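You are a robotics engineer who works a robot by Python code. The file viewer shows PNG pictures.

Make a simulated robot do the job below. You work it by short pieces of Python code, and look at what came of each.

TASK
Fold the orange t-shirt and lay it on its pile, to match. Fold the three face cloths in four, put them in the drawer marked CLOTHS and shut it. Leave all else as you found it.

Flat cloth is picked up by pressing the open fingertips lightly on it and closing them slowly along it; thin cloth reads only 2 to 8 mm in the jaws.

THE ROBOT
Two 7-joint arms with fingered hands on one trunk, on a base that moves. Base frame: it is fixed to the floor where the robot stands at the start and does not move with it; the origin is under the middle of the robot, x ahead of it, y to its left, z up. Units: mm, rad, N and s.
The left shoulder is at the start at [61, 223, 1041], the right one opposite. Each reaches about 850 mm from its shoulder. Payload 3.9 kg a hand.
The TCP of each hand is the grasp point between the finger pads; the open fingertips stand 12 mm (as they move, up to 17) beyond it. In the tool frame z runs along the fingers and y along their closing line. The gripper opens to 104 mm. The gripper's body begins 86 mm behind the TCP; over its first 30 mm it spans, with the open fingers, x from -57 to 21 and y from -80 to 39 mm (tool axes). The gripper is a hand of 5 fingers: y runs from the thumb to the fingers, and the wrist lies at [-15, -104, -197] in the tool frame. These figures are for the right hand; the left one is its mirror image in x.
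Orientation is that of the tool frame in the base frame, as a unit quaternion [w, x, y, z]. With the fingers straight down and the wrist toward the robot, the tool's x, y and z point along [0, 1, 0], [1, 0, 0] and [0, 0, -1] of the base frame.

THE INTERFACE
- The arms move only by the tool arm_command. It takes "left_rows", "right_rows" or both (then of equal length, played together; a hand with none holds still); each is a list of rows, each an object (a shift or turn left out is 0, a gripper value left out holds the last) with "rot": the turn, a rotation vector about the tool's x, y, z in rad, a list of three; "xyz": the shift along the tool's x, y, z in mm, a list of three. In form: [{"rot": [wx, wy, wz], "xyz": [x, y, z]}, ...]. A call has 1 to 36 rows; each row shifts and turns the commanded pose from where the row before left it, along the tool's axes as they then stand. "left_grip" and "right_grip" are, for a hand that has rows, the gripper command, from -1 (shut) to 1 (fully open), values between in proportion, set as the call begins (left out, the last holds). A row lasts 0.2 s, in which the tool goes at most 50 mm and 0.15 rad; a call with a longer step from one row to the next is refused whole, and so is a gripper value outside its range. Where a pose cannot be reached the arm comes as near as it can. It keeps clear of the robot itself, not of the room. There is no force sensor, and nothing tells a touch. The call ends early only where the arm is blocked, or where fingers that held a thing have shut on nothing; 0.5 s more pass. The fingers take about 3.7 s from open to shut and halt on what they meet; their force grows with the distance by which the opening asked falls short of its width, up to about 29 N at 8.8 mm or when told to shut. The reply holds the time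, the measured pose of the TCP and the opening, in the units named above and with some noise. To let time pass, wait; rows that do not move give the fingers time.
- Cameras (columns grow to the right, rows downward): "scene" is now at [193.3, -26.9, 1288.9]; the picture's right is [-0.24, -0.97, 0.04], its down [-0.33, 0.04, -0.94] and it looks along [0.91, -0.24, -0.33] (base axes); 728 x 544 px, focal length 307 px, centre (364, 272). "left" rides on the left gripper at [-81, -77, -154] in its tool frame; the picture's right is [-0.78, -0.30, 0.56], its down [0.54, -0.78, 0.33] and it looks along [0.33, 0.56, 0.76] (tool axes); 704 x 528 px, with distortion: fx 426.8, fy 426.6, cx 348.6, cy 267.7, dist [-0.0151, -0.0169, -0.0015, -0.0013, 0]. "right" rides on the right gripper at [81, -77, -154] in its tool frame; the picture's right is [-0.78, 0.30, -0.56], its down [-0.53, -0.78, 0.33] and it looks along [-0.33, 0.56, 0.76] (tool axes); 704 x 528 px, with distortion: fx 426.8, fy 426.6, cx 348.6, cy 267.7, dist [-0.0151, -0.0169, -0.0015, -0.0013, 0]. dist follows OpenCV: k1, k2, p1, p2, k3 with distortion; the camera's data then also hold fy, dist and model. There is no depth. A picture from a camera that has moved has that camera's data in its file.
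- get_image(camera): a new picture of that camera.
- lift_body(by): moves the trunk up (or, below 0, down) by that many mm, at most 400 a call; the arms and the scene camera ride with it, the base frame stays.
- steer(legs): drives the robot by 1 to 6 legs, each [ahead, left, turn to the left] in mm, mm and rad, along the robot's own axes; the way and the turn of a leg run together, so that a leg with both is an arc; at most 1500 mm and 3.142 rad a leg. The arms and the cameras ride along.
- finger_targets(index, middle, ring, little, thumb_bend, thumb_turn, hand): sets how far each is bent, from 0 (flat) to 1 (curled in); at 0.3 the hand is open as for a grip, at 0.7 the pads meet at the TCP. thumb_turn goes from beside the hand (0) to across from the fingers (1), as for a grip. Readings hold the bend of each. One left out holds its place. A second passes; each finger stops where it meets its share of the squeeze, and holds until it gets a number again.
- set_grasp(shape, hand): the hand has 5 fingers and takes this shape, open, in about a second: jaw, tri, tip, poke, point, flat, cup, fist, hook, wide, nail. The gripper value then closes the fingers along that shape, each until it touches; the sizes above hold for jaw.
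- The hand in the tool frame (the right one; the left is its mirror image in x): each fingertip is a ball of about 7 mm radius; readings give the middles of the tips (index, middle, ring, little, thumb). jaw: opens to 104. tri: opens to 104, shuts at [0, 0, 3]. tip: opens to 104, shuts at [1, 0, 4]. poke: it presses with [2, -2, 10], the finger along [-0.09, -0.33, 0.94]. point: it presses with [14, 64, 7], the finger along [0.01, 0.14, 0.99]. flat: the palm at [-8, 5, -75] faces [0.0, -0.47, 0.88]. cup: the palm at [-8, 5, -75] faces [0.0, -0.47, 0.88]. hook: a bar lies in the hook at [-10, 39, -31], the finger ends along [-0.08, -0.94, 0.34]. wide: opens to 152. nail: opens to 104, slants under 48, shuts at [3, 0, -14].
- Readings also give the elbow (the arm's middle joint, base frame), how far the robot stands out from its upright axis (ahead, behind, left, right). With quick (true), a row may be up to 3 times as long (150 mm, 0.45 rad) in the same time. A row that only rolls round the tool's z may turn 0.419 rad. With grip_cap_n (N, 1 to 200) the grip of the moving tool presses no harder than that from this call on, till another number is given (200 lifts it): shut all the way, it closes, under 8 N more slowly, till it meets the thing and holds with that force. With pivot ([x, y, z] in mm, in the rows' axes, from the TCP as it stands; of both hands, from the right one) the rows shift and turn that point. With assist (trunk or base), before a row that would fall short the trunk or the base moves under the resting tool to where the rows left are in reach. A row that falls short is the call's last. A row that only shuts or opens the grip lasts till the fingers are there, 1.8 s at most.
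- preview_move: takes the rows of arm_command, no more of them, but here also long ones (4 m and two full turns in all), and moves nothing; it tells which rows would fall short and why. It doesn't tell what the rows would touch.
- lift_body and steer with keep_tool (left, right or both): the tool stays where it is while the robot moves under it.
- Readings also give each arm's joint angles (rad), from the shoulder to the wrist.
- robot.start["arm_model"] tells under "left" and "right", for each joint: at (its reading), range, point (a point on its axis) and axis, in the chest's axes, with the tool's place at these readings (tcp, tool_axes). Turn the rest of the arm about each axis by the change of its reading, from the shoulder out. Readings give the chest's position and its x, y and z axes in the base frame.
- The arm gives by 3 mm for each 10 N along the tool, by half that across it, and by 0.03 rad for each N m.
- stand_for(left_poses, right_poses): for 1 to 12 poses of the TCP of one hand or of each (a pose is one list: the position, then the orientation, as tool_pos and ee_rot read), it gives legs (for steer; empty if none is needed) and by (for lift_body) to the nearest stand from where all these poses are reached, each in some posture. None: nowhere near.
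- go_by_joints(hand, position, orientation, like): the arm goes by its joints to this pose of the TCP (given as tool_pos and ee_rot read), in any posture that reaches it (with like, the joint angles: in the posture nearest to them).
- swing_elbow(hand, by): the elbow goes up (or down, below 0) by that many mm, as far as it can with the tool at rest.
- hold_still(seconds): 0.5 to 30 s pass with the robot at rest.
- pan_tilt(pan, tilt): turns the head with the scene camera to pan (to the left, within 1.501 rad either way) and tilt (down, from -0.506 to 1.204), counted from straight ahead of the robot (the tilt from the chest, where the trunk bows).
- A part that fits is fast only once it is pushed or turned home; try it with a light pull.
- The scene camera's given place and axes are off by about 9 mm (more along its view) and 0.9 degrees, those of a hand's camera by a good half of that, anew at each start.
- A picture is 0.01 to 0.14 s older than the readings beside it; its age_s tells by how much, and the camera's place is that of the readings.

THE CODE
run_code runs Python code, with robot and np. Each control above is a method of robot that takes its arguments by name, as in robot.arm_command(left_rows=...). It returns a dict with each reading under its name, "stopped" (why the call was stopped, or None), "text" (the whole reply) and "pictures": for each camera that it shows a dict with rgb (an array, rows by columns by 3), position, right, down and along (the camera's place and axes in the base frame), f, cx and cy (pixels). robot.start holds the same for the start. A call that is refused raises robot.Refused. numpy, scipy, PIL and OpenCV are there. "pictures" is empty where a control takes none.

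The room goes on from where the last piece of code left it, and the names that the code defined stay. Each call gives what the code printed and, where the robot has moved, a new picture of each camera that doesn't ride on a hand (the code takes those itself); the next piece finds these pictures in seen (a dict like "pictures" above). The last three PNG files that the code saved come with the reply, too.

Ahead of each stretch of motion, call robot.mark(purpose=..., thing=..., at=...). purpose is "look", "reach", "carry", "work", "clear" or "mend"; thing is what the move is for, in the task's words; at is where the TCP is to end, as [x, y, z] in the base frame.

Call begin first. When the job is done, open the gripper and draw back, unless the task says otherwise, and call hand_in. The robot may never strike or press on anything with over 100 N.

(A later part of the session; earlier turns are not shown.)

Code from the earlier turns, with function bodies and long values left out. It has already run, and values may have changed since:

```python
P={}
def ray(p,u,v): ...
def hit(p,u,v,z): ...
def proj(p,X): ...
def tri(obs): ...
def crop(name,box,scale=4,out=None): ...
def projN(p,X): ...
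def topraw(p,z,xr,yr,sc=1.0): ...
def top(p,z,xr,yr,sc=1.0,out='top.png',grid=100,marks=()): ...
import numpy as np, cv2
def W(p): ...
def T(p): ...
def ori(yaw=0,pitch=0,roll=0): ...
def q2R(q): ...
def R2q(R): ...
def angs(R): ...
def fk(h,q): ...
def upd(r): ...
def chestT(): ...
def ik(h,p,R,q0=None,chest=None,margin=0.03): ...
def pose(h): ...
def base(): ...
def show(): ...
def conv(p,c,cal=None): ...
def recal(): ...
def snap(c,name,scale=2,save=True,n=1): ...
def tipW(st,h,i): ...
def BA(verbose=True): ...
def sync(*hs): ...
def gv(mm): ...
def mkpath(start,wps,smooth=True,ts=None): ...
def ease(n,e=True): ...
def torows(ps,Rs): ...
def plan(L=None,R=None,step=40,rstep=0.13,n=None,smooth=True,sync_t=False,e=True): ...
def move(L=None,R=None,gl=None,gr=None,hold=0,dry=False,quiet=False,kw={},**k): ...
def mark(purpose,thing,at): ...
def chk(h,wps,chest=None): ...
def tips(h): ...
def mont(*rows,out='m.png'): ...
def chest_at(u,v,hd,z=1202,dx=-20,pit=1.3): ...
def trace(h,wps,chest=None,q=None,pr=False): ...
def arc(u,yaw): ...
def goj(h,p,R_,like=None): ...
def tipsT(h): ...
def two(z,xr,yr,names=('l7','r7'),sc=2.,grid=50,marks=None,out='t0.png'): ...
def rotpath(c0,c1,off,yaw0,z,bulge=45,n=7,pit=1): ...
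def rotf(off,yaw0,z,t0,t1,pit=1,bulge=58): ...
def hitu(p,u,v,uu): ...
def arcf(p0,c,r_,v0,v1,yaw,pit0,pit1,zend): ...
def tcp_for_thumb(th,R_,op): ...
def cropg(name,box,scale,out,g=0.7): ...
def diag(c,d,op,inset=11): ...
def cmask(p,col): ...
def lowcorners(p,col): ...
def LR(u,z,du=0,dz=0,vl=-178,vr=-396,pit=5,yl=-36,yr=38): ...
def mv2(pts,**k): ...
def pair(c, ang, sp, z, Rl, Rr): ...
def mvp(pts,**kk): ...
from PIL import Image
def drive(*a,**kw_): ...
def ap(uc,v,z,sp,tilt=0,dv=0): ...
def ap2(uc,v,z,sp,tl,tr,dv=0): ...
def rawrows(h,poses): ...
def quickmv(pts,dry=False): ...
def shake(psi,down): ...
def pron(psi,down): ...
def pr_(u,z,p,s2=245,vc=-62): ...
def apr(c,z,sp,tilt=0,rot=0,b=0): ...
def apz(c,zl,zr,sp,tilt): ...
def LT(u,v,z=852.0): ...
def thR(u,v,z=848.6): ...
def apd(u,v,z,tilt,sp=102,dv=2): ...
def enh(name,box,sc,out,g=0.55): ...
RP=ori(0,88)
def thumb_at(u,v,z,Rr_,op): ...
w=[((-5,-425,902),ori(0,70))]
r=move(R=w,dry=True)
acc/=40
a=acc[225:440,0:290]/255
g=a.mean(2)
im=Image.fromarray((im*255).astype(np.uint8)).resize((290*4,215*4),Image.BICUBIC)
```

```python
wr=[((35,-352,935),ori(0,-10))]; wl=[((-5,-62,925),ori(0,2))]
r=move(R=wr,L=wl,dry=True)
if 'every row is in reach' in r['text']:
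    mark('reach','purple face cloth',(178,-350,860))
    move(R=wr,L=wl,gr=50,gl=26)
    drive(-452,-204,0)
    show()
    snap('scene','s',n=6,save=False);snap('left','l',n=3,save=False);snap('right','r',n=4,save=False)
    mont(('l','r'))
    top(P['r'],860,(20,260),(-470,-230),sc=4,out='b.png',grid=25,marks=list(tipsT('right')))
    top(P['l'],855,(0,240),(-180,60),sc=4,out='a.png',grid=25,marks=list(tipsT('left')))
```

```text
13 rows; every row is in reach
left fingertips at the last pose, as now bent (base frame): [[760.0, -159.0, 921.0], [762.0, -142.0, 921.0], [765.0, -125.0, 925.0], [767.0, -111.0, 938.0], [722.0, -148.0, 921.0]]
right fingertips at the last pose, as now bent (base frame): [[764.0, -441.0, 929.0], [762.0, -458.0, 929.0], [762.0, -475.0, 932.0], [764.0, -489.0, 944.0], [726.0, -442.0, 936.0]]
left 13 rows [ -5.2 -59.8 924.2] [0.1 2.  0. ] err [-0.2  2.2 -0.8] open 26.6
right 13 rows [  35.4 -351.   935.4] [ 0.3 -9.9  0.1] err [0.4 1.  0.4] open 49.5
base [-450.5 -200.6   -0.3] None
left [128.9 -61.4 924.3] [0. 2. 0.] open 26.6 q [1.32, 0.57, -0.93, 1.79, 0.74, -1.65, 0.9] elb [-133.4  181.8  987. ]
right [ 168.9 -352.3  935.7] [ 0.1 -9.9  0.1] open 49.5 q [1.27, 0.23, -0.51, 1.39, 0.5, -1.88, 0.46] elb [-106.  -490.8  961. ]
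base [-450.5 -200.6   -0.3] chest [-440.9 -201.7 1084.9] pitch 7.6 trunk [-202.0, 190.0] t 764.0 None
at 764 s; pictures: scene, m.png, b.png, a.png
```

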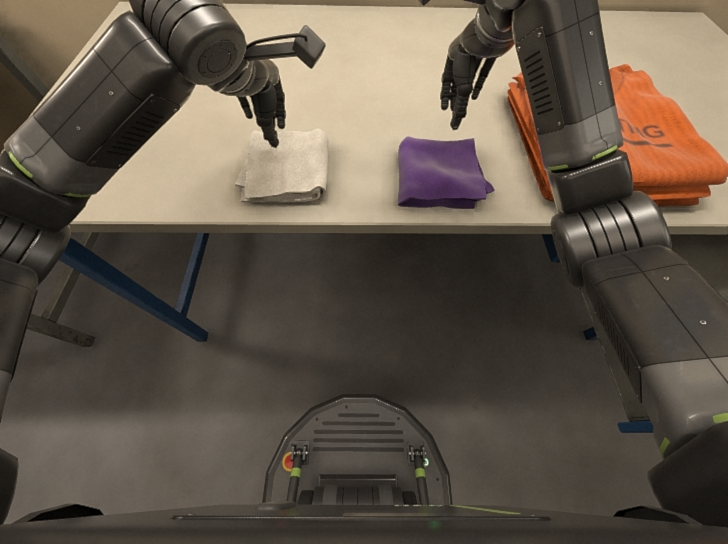

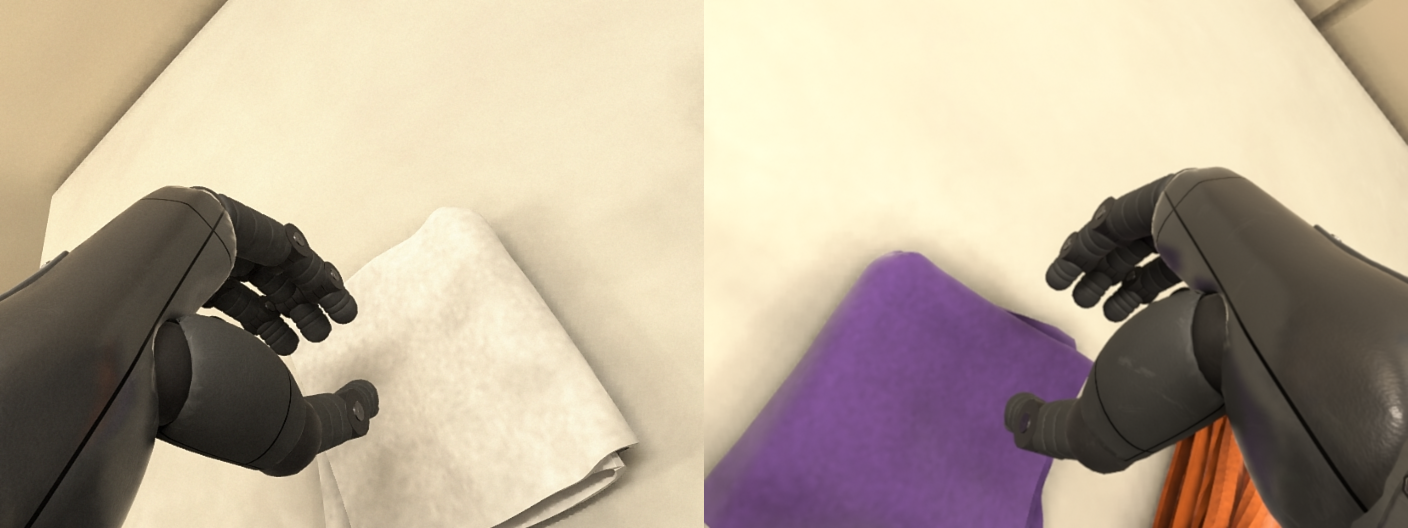

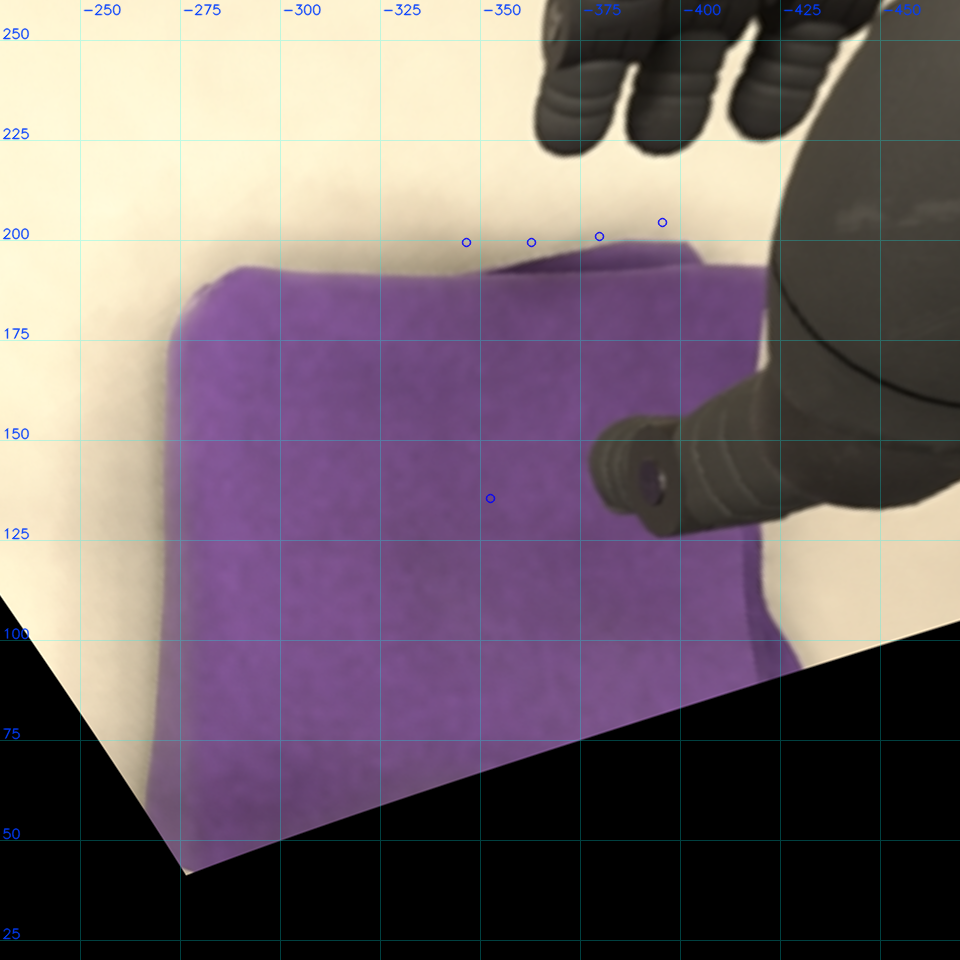

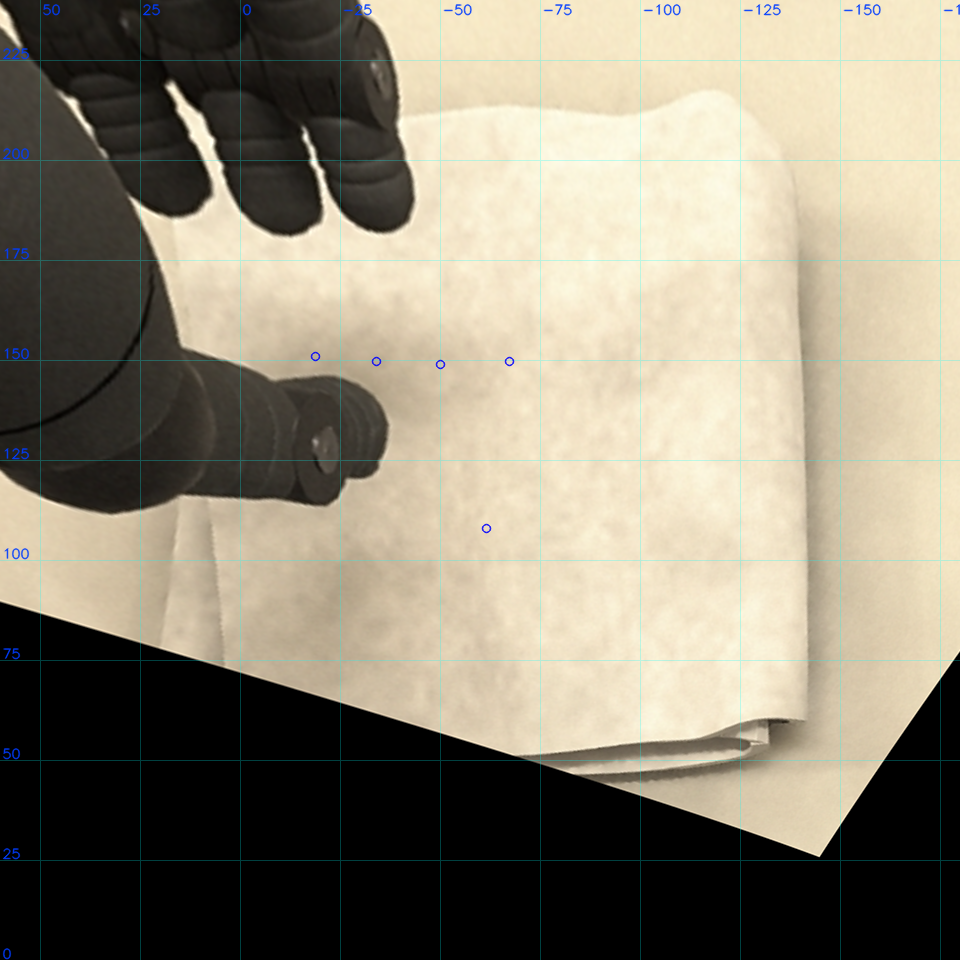

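```python
RS=ori(30,5); vW=-66
pre=thumb_at(-70,vW,775,RP,82)
wl=[((20,-50,935),ori(0,25)),((-70,-55,890),ori(0,60)),pre]
wr=[((175,-290,930),ori(10,-3)),((175,-170,920),ori(24,3)),((174,-72,892),RS)]
r=move(L=wl,R=wr,dry=True)
if 'every row is in reach' in r['text']:
    mark('reach','white face cloth',(174,-72,867))
    move(L=wl,R=wr,gl=82,gr=16)
    move(R=[((174,-72,866.5),RS)],step=12)
    print(tipsT('right'))
    mark('work','white face cloth',(74,-72,867))
    move(R=[((74,-72,866.5),RS)],step=18)
    show();print(tipsT('left'))
    snap('scene','s',n=4,save=False);snap('left','l',n=4,save=False);snap('right','r',n=3,save=False)
    mont(('l','r'))
    enh('l',(300,200,704,528),3,'a.png',0.8)
```

```text
14 rows; left hand would fall short: row 5, 6, 7, 8, 9, 10, 11, 12, 13, 14 (row 5: joint 4 at its end (1 is at the shoulder); short by 11.0 mm and 0.052 rad; another posture of the arm reaches the last pose; with assist the robot looks for a place from which the rows are in reach)
left fingertips at the last pose, as now bent (base frame): [[679.0, -155.0, 843.0], [681.0, -138.0, 843.0], [679.0, -121.0, 844.0], [669.0, -105.0, 845.0], [677.0, -149.0, 802.0]]
right fingertips at the last pose, as now bent (base frame): [[944.0, -166.0, 892.0], [951.0, -182.0, 892.0], [958.0, -197.0, 895.0], [964.0, -211.0, 908.0], [887.0, -197.0, 887.0]]
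at 764 s; pictures: scene
```

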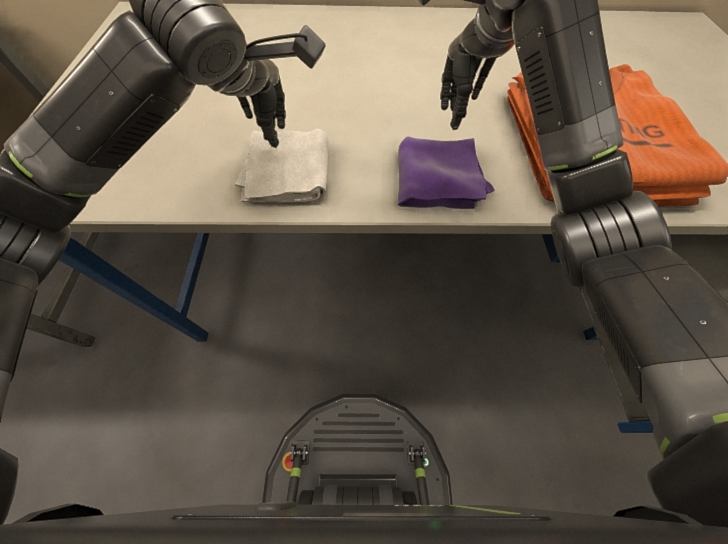

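```python
wl=[((75,-58,945),ori(0,42)),((5,-60,930),ori(0,76)),((-60,-64,880),RP),pre]
wr=[((175,-310,932),ori(8,-4)),((175,-240,928),ori(18,0)),((175,-150,915),ori(26,4)),((174,-72,892),RS)]
r=move(L=wl,R=wr,dry=True)
if 'every row is in reach' in r['text']:
    mark('reach','white face cloth',(174,-72,867))
    move(L=wl,R=wr,gl=82,gr=16)
    move(R=[((174,-72,866.5),RS)],step=12)
    print(tipsT('right'))
    mark('work','white face cloth',(74,-72,867))
    move(R=[((74,-72,866.5),RS)],step=18)
    show();print(tipsT('left'))
    snap('scene','s',n=4,save=False);snap('left','l',n=4,save=False);snap('right','r',n=3,save=False)
    mont(('l','r'))
    enh('l',(300,200,704,528),3,'a.png',0.8)
```

```text
19 rows; every row is in reach
left fingertips at the last pose, as now bent (base frame): [[679.0, -155.0, 843.0], [681.0, -138.0, 843.0], [679.0, -121.0, 844.0], [669.0, -105.0, 845.0], [677.0, -149.0, 802.0]]
right fingertips at the last pose, as now bent (base frame): [[945.0, -166.0, 892.0], [951.0, -182.0, 892.0], [958.0, -197.0, 895.0], [964.0, -211.0, 908.0], [887.0, -197.0, 887.0]]
left 19 rows [-71.5 -65.7 823. ] [ 6.6 87.9 -6.7] err [-0.2  0.3 -0.1] open 81.9
right 19 rows [173.9 -72.4 893.6] [30.1  5.  -0.3] err [-0.1 -0.4  1.6] open 15.6
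right 3 rows [173.6 -72.3 868.6] [30.1  5.  -0.3] err [-0.4 -0.3  2.1] open 15.8
[[ 184.   -58.9  865.8]
 [ 192.5  -74.3  865.4]
 [ 202.3  -88.4  869.5]
 [ 209.4 -101.1  882.7]
 [ 160.3  -79.8  863.9]]
right 7 rows [ 73.4 -72.4 868.2] [30.1  5.1 -0.3] err [-0.6 -0.4  1.7] open 15.4
left [-71.6 -65.6 823.1] [ 6.6 87.9 -6.7] open 81.9 q [0.46, 0.74, -1.54, 1.96, -1.82, -1.64, 1.91] elb [-319.2  226.7  839. ]
right [ 73.4 -72.4 868.2] [30.1  5.1 -0.3] open 15.4 q [1.38, 0.08, -1.27, 1.58, 0.68, -1.36, 0.87] elb [ -91.9 -432.6  983. ]
base [-450.5 -200.6   -0.3] chest [-442.7 -200.8 1084.7] pitch 7.5 trunk [-202.0, 190.0] t 771.9 None
[[-65.6 -71.1 871.2]
 [-65.5 -54.3 870.3]
 [-69.5 -36.9 871.7]
 [-84.8 -22.6 872.3]
 [-70.  -65.1 774.4]]
at 772 s; pictures: scene, m.png, a.png
```

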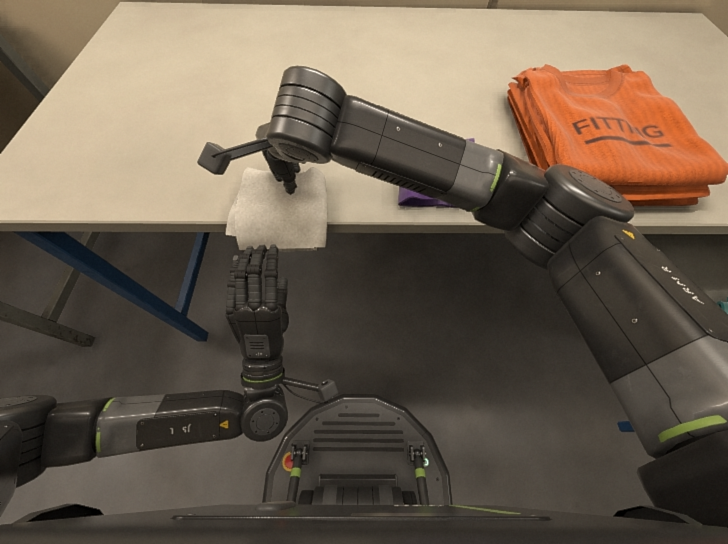

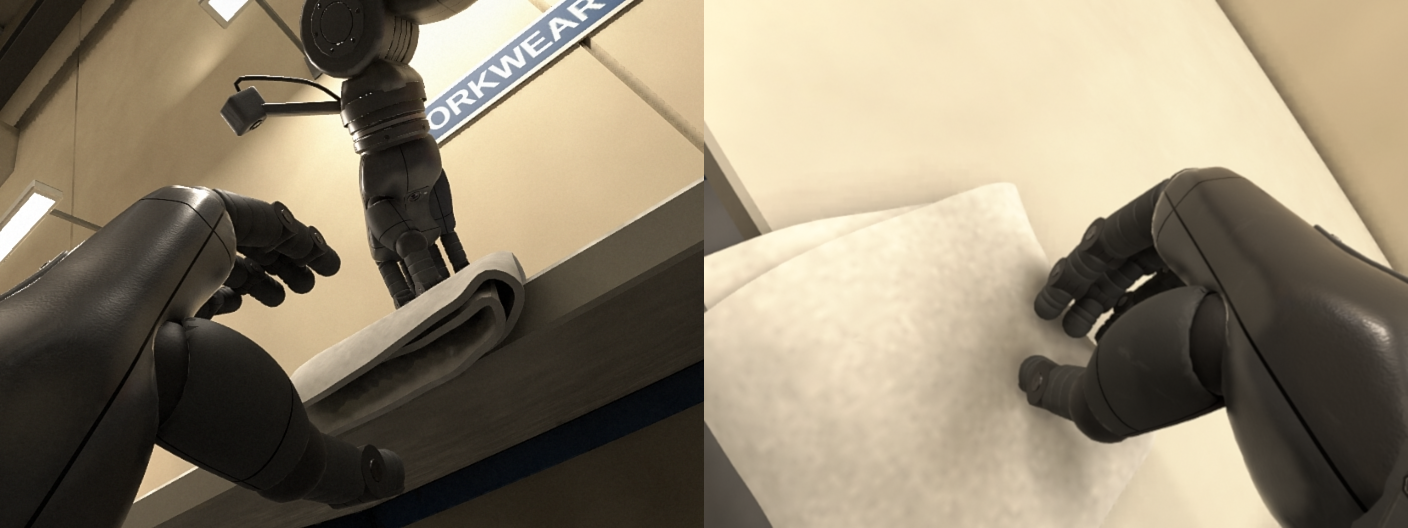

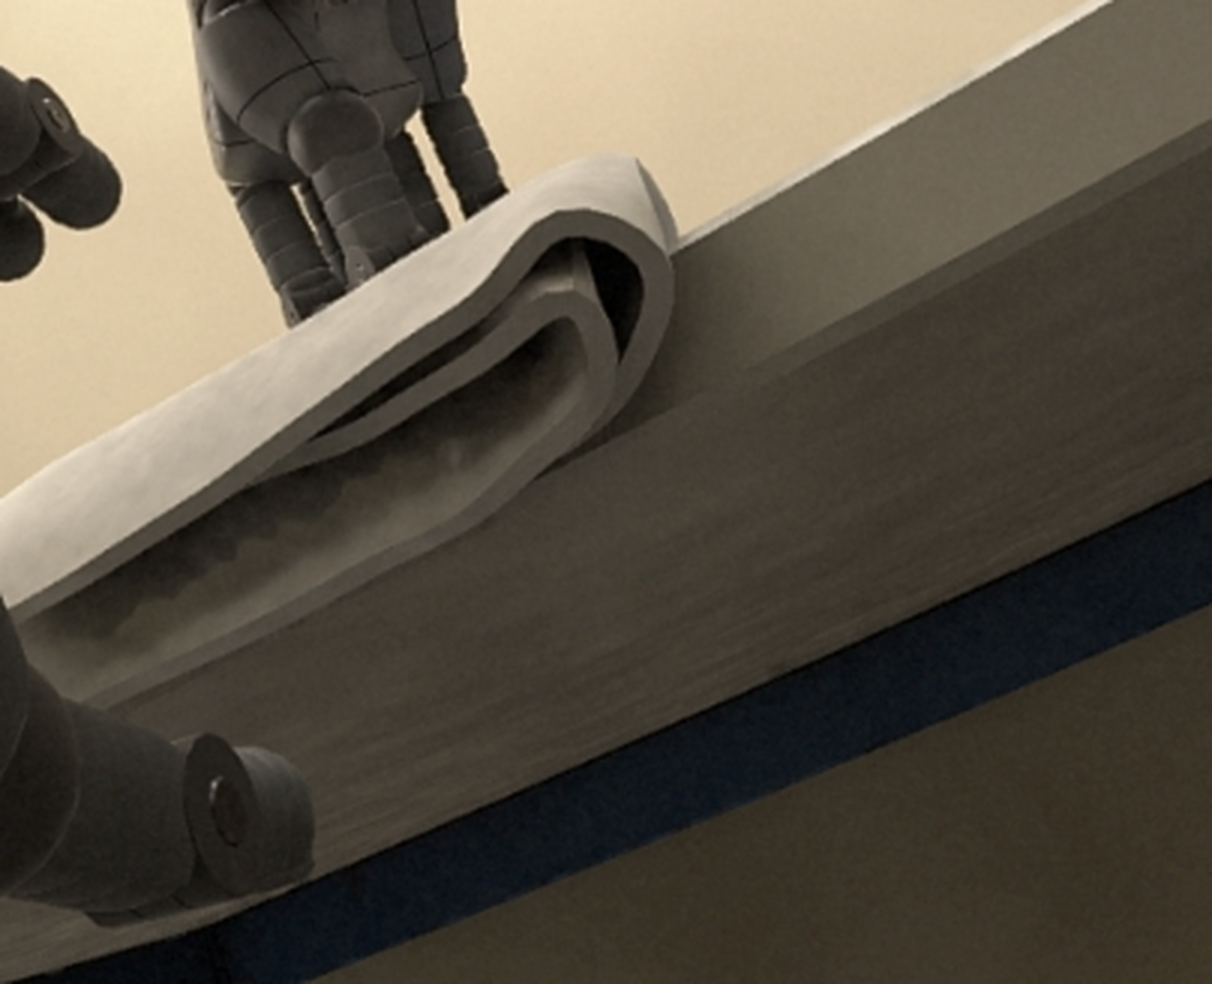

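```python
for u in (-20,-30,-40,-50): print(u,[np.round(hitu(P['l'],x,y,u)) for x,y in ((335,432),(380,412),(455,378))],[np.round(hitu(P['s'],x,y,u)) for x,y in ((240,247),(290,247.5))])
print('table lower edge',[np.round(hit(P['l'],x,y,815)) for x,y in ((520,331),(703,239))],'upper',[np.round(hit(P['l'],x,y,839)) for x,y in ((527,284),(668,201))])
print('scene edge',np.round(hit(P['s'],360,222.5,842)), np.round(hit(P['r'],30,150,842)),np.round(hit(P['r'],65,228,842)))
enh('s',(210,150,350,270),8,'a.png',0.8)
```

```text
-20 [array([-20., -17., 807.]), array([-20., -47., 806.]), array([-20., -91., 803.])] [array([-20.,   8., 806.]), array([-20., -78., 806.])]
-30 [array([-30., -23., 805.]), array([-30., -52., 803.]), array([-30., -94., 801.])] [array([-30.,   1., 821.]), array([-30., -83., 821.])]
-40 [array([-40., -30., 802.]), array([-40., -57., 801.]), array([-40., -97., 799.])] [array([-40.,  -6., 837.]), array([-40., -87., 837.])]
-50 [array([-50., -36., 800.]), array([-50., -62., 798.]), array([ -50., -100.,  796.])] [array([-50., -13., 853.]), array([-50., -91., 853.])]
table lower edge [array([   4., -127.,  815.]), array([  18., -221.,  815.])] upper [array([  16., -142.,  839.]), array([  15., -220.,  839.])]
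scene edge [   8. -200.  842.] [ 11.  58. 842.] [  7.  24. 842.]
at 772 s; pictures: a.png
```

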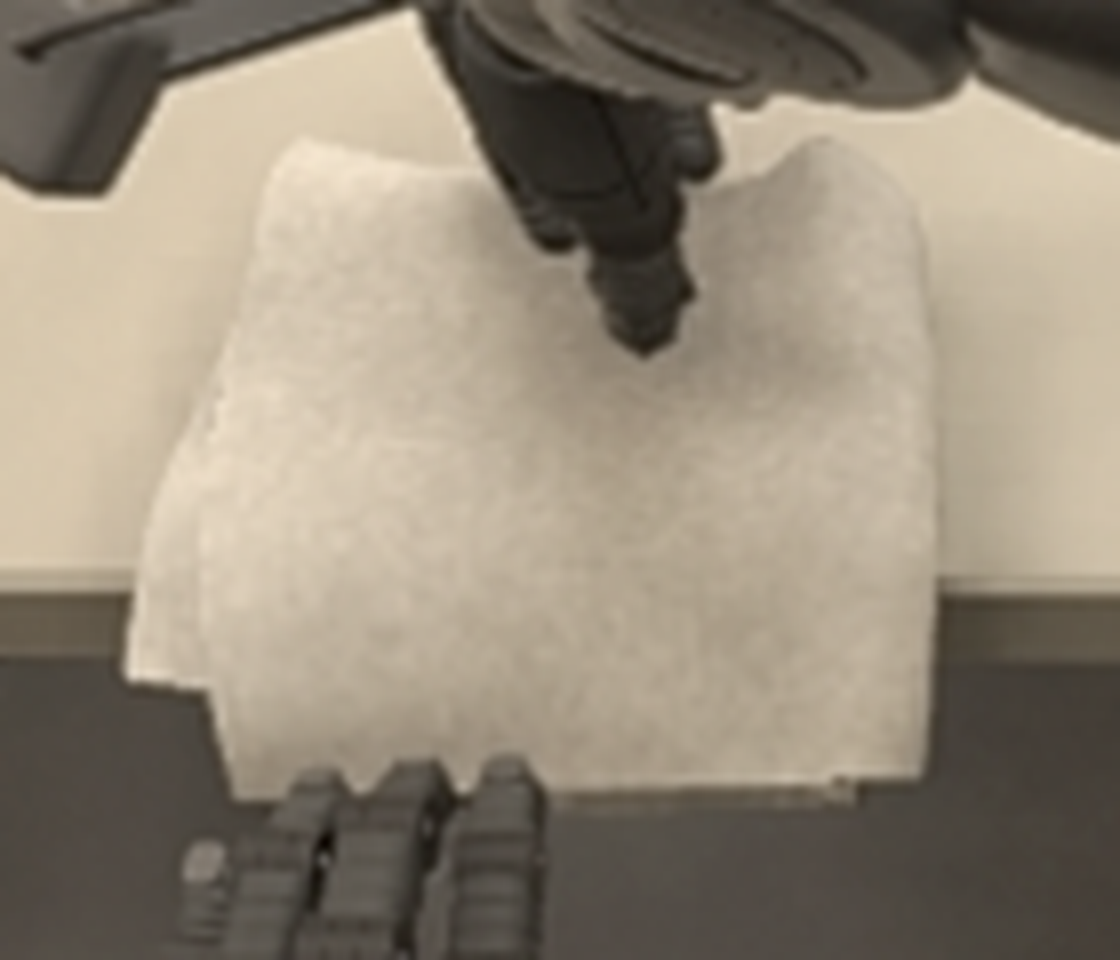

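```python
mark('reach','white face cloth',(-10,vW,855))
move(L=[thumb_at(-40,vW,789,RP,82),thumb_at(14,vW,792,RP,82)],step=22)
move(L=[thumb_at(14,vW,800,RP,82),thumb_at(4,vW,802,RP,82),thumb_at(-5,vW,807,RP,82)],step=7)
snap('left','l0',n=2,save=False)
move(L=[((-10,vW,855),RP)],gl=0,n=4,e=False,hold=12)
show();print(tipsT('left'))
snap('scene','s',n=3,save=False);snap('left','l',n=3,save=False)
mont(('l0','l'))
enh('l',(250,180,610,480),3,'a.png',0.8)
```

```text
left 5 rows [ 12.6 -65.1 839.8] [ 9.7 87.9 -9.9] err [-0.1  0.9 -0.3] open 81.9
left 6 rows [ -6.1 -65.9 854.5] [ 6.4 87.8 -6.6] err [ 0.2  0.1 -0.6] open 81.9
left 16 rows [ -9.5 -65.8 855. ] [ 3.4 88.1 -3.5] err [0.5 0.2 0. ] open 0.0
left [ -9.5 -65.8 855. ] [ 3.4 88.1 -3.5] open 0.0 q [0.58, 0.74, -1.46, 1.97, -1.68, -1.52, 1.92] elb [-289.9  226.3  851. ]
right [ 73.8 -72.1 868.3] [30.1  5.  -0.3] open 17.6 q [1.38, 0.08, -1.27, 1.58, 0.68, -1.36, 0.86] elb [ -91.9 -432.6  984. ]
base [-450.5 -200.6   -0.3] chest [-442.7 -200.9 1085.4] pitch 7.4 trunk [-202.0, 190.0] t 782.0 None
[[ -3.9 -72.3 859.6]
 [ -5.1 -53.9 859.8]
 [ -8.  -38.  856.5]
 [-21.9 -23.4 855.8]
 [ -5.6 -66.7 839.7]]
at 782 s; pictures: scene, m.png, a.png
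```

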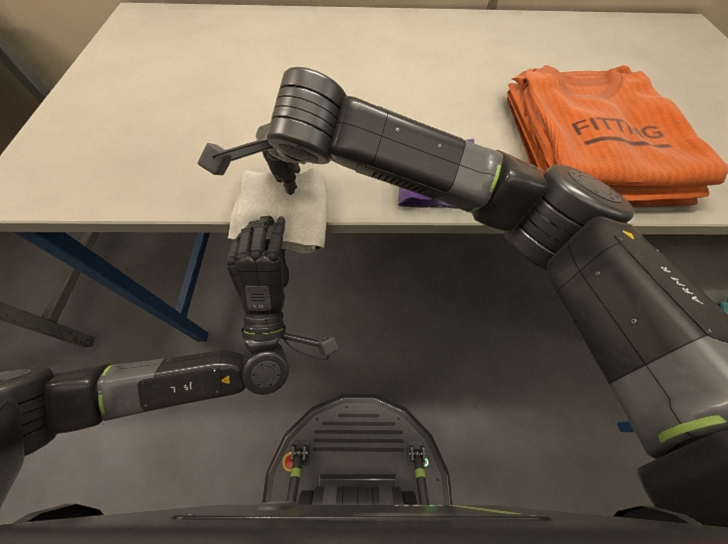

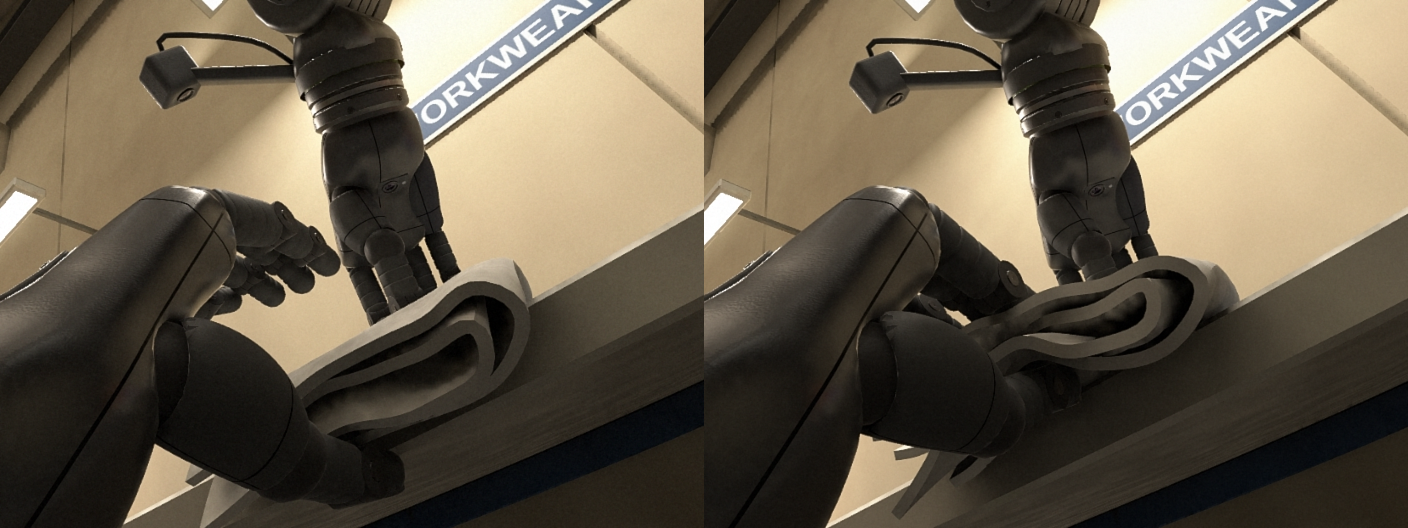

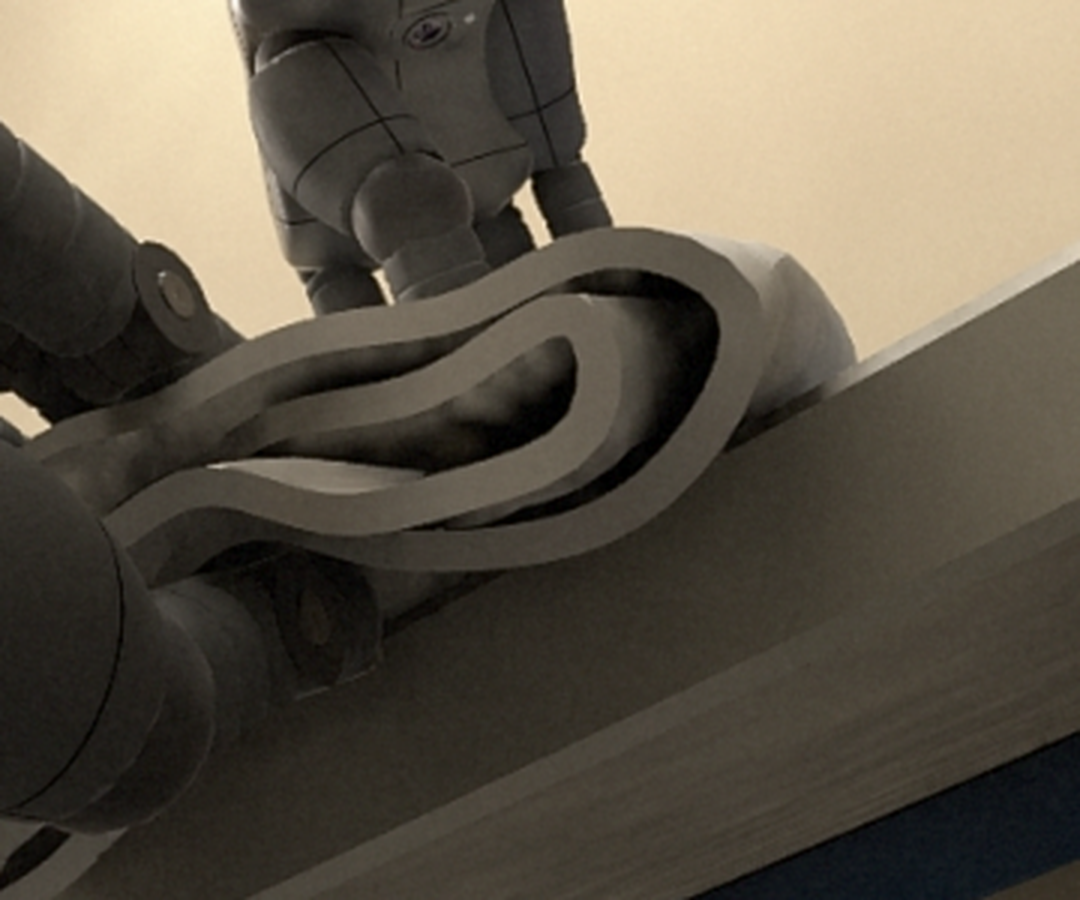

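```python
import inspect
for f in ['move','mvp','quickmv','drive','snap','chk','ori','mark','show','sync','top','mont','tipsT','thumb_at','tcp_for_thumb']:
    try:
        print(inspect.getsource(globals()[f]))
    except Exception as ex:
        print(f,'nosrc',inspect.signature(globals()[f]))
show()
snap('scene','s0');snap('left','l0');snap('right','r0')
```

```text
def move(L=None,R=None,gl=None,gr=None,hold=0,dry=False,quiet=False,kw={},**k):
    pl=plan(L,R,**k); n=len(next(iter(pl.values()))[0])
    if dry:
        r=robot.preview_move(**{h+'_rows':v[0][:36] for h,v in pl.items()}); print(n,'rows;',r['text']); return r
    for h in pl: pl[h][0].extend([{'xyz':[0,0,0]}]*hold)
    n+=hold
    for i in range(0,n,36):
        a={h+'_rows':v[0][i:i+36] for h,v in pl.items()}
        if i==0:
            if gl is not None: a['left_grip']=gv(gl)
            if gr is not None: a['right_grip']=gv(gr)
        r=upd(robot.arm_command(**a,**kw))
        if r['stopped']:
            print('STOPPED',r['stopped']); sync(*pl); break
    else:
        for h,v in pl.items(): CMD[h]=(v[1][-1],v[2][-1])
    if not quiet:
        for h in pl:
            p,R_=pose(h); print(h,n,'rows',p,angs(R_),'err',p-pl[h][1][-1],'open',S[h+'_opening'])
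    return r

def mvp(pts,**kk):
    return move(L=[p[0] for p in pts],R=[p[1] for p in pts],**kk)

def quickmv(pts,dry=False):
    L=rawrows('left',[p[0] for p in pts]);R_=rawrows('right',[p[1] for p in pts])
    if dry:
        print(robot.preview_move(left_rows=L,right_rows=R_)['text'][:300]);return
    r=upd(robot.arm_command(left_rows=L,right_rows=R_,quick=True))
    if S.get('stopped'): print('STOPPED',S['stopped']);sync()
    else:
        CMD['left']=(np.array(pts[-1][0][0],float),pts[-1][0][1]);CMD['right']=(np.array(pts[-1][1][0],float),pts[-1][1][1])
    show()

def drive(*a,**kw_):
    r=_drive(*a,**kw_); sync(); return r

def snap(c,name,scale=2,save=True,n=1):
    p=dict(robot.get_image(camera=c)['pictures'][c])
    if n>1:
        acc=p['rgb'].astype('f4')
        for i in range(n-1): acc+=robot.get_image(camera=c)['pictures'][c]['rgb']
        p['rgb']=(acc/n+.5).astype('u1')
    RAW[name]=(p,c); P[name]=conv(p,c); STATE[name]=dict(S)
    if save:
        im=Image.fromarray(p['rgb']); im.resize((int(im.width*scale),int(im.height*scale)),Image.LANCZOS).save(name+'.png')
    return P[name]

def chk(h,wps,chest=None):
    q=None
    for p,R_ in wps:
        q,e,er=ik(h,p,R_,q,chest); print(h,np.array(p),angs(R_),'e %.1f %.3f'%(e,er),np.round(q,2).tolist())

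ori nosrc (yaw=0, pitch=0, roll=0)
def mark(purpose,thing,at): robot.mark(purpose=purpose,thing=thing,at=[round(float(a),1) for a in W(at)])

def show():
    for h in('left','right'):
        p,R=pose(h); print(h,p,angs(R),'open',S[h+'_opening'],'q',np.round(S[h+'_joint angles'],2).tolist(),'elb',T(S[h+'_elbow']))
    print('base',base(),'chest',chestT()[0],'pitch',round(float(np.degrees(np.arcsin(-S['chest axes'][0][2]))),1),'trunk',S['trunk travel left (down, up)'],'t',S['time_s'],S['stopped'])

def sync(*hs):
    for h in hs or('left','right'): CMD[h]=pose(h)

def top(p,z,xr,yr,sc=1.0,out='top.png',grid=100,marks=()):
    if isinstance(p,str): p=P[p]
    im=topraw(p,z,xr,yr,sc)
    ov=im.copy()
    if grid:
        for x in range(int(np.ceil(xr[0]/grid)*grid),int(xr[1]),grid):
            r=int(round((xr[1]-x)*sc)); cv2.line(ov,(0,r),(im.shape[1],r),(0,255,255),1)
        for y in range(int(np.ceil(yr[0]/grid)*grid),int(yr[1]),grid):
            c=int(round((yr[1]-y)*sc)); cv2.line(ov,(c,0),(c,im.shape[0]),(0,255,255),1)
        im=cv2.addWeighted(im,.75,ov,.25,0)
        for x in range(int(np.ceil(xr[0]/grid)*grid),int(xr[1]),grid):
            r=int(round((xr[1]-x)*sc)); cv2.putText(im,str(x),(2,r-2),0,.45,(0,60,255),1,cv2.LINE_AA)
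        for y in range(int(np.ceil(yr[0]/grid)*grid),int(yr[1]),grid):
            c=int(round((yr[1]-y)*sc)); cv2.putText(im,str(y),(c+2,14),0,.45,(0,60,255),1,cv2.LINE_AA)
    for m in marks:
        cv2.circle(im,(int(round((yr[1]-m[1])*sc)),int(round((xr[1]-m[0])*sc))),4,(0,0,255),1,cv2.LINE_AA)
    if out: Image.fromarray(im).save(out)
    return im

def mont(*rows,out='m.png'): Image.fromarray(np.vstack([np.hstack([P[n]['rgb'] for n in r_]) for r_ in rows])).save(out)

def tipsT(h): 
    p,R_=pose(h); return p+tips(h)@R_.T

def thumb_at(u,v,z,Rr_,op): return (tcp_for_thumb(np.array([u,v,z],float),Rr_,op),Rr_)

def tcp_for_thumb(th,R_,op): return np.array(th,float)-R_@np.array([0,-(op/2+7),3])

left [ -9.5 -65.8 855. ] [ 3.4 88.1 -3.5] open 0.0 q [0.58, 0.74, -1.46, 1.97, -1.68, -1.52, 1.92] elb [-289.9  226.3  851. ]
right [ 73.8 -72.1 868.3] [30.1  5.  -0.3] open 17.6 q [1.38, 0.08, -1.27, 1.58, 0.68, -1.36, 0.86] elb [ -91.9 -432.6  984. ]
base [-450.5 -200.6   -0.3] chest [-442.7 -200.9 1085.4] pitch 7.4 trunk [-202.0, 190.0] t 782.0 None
at 782 s; pictures: s0.png, l0.png, r0.png
```

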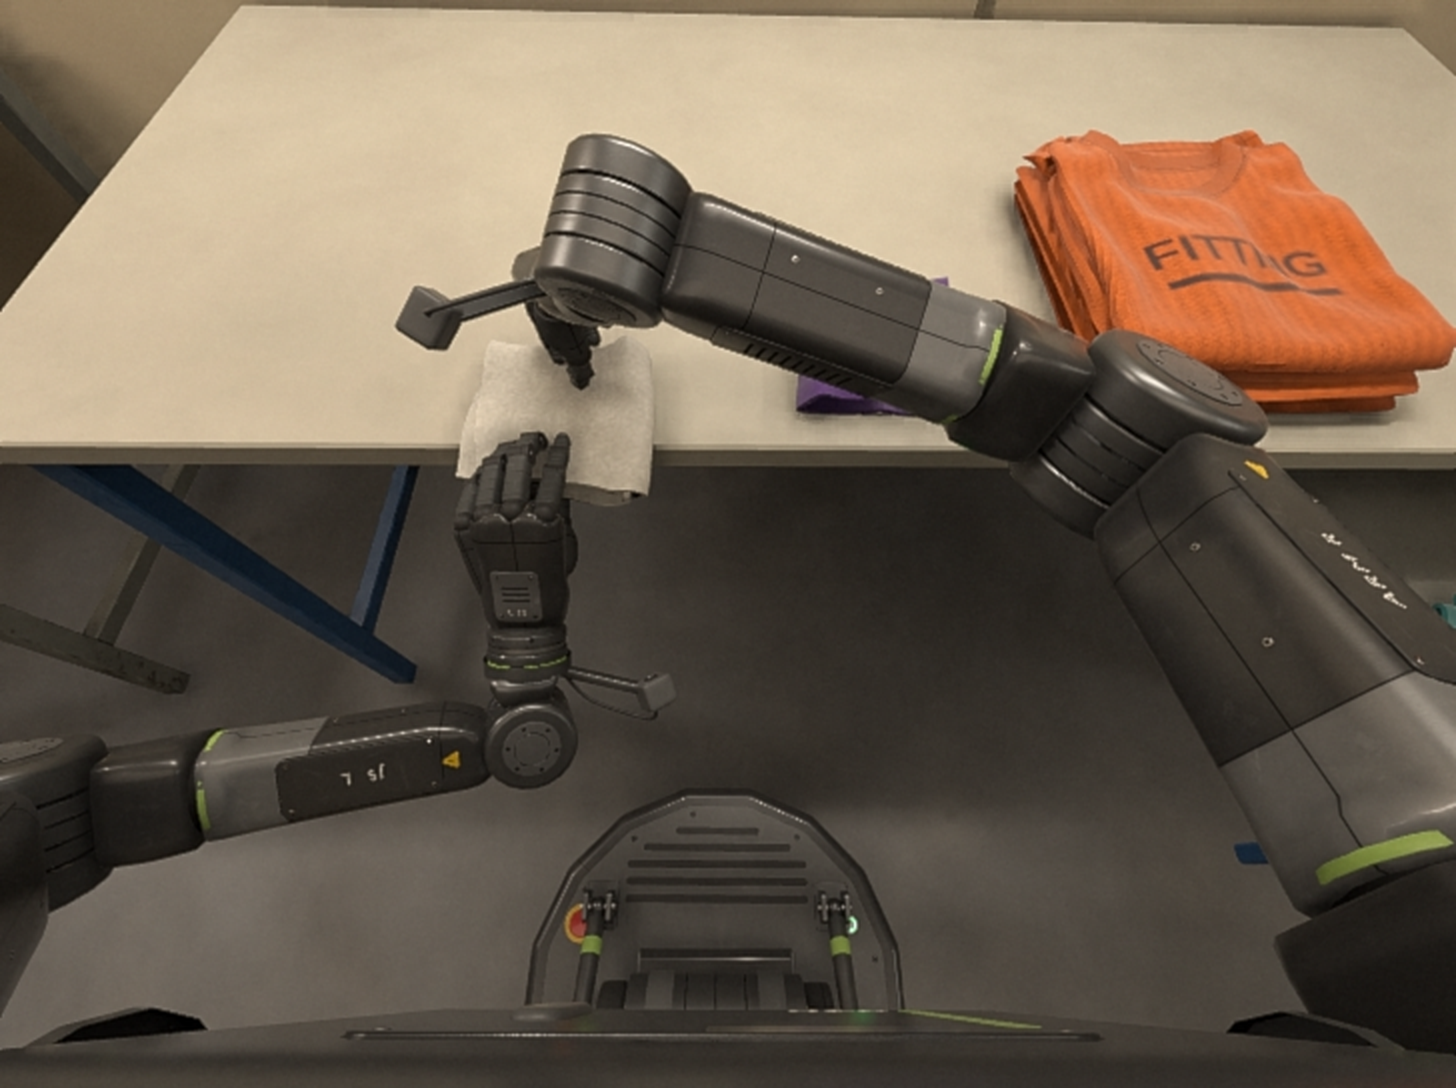

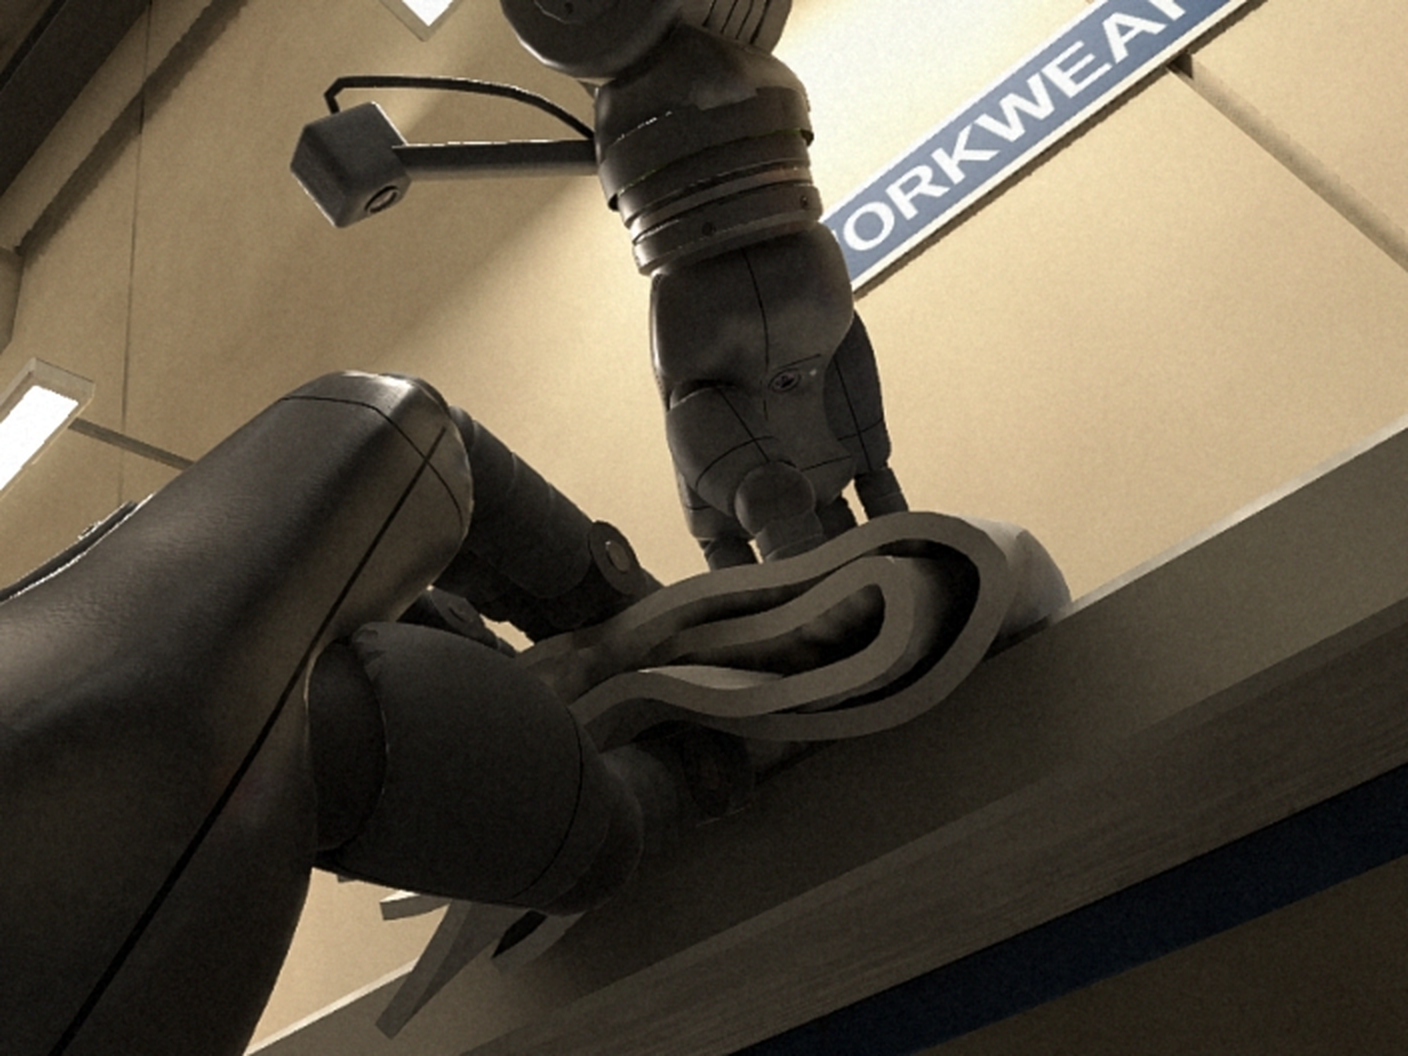

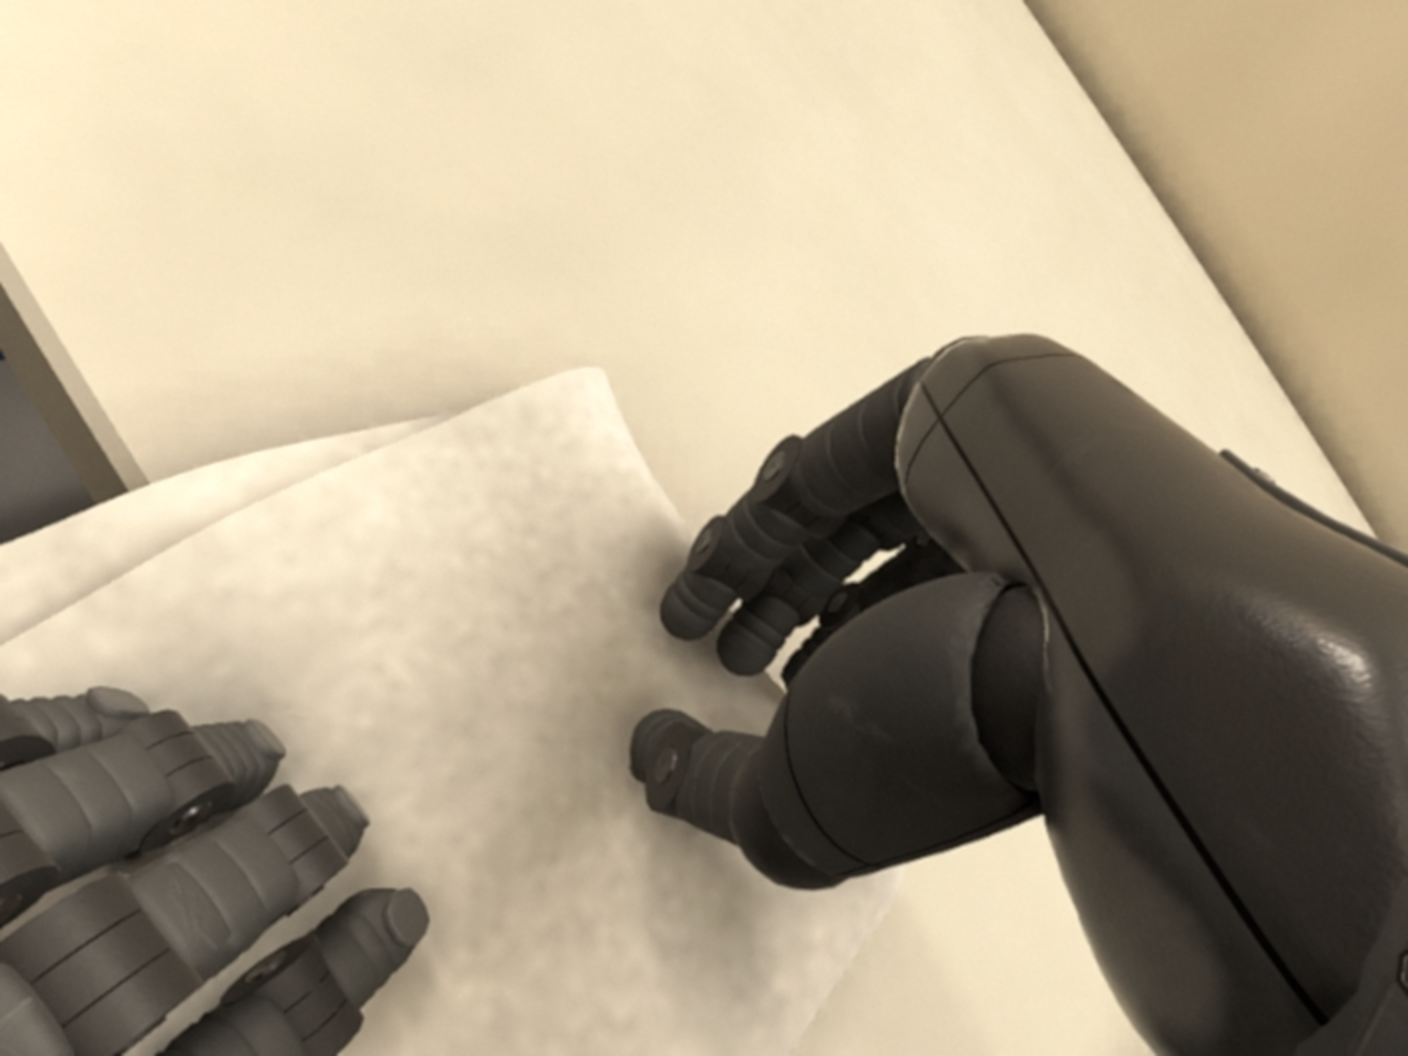

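```python
RQ=ori(0,-9.5)
wp=[((76,-76,905),ori(28,4)),((120,-200,945),ori(15,-3)),((182,-350,920),RQ)]
r=move(R=wp,dry=True)
if 'every row is in reach' in r['text']:
    mark('reach','purple face cloth',(182,-350,920))
    move(R=wp,gr=50)
    show()
    snap('scene','s0',n=3);snap('right','r0',n=2)
    top(P['s0'],855,(-60,300),(-520,60),sc=2.2,out='top.png',grid=50)
```

```text
13 rows; every row is in reach
right fingertips at the last pose, as now bent (base frame): [[906.0, -457.0, 915.0], [904.0, -474.0, 915.0], [904.0, -491.0, 918.0], [906.0, -506.0, 930.0], [876.0, -459.0, 921.0]]
right 13 rows [ 181.6 -350.6  921. ] [-0.1 -9.4 -0.3] err [-0.4 -0.6  1. ] open 49.9
left [ -9.9 -66.1 855. ] [ 3.4 88.1 -3.5] open 0.0 q [0.57, 0.74, -1.46, 1.97, -1.68, -1.53, 1.92] elb [-289.9  226.3  851. ]
right [ 181.6 -350.6  921. ] [-0.1 -9.4 -0.3] open 49.9 q [1.5, 0.44, -1.05, 1.33, 0.94, -1.58, 0.71] elb [-106.7 -551.3 1031. ]
base [-450.5 -200.6   -0.3] chest [-442.1 -201.9 1084.9] pitch 7.5 trunk [-202.0, 190.0] t 785.5 None
at 786 s; pictures: scene, s0.png, r0.png, top.png
```

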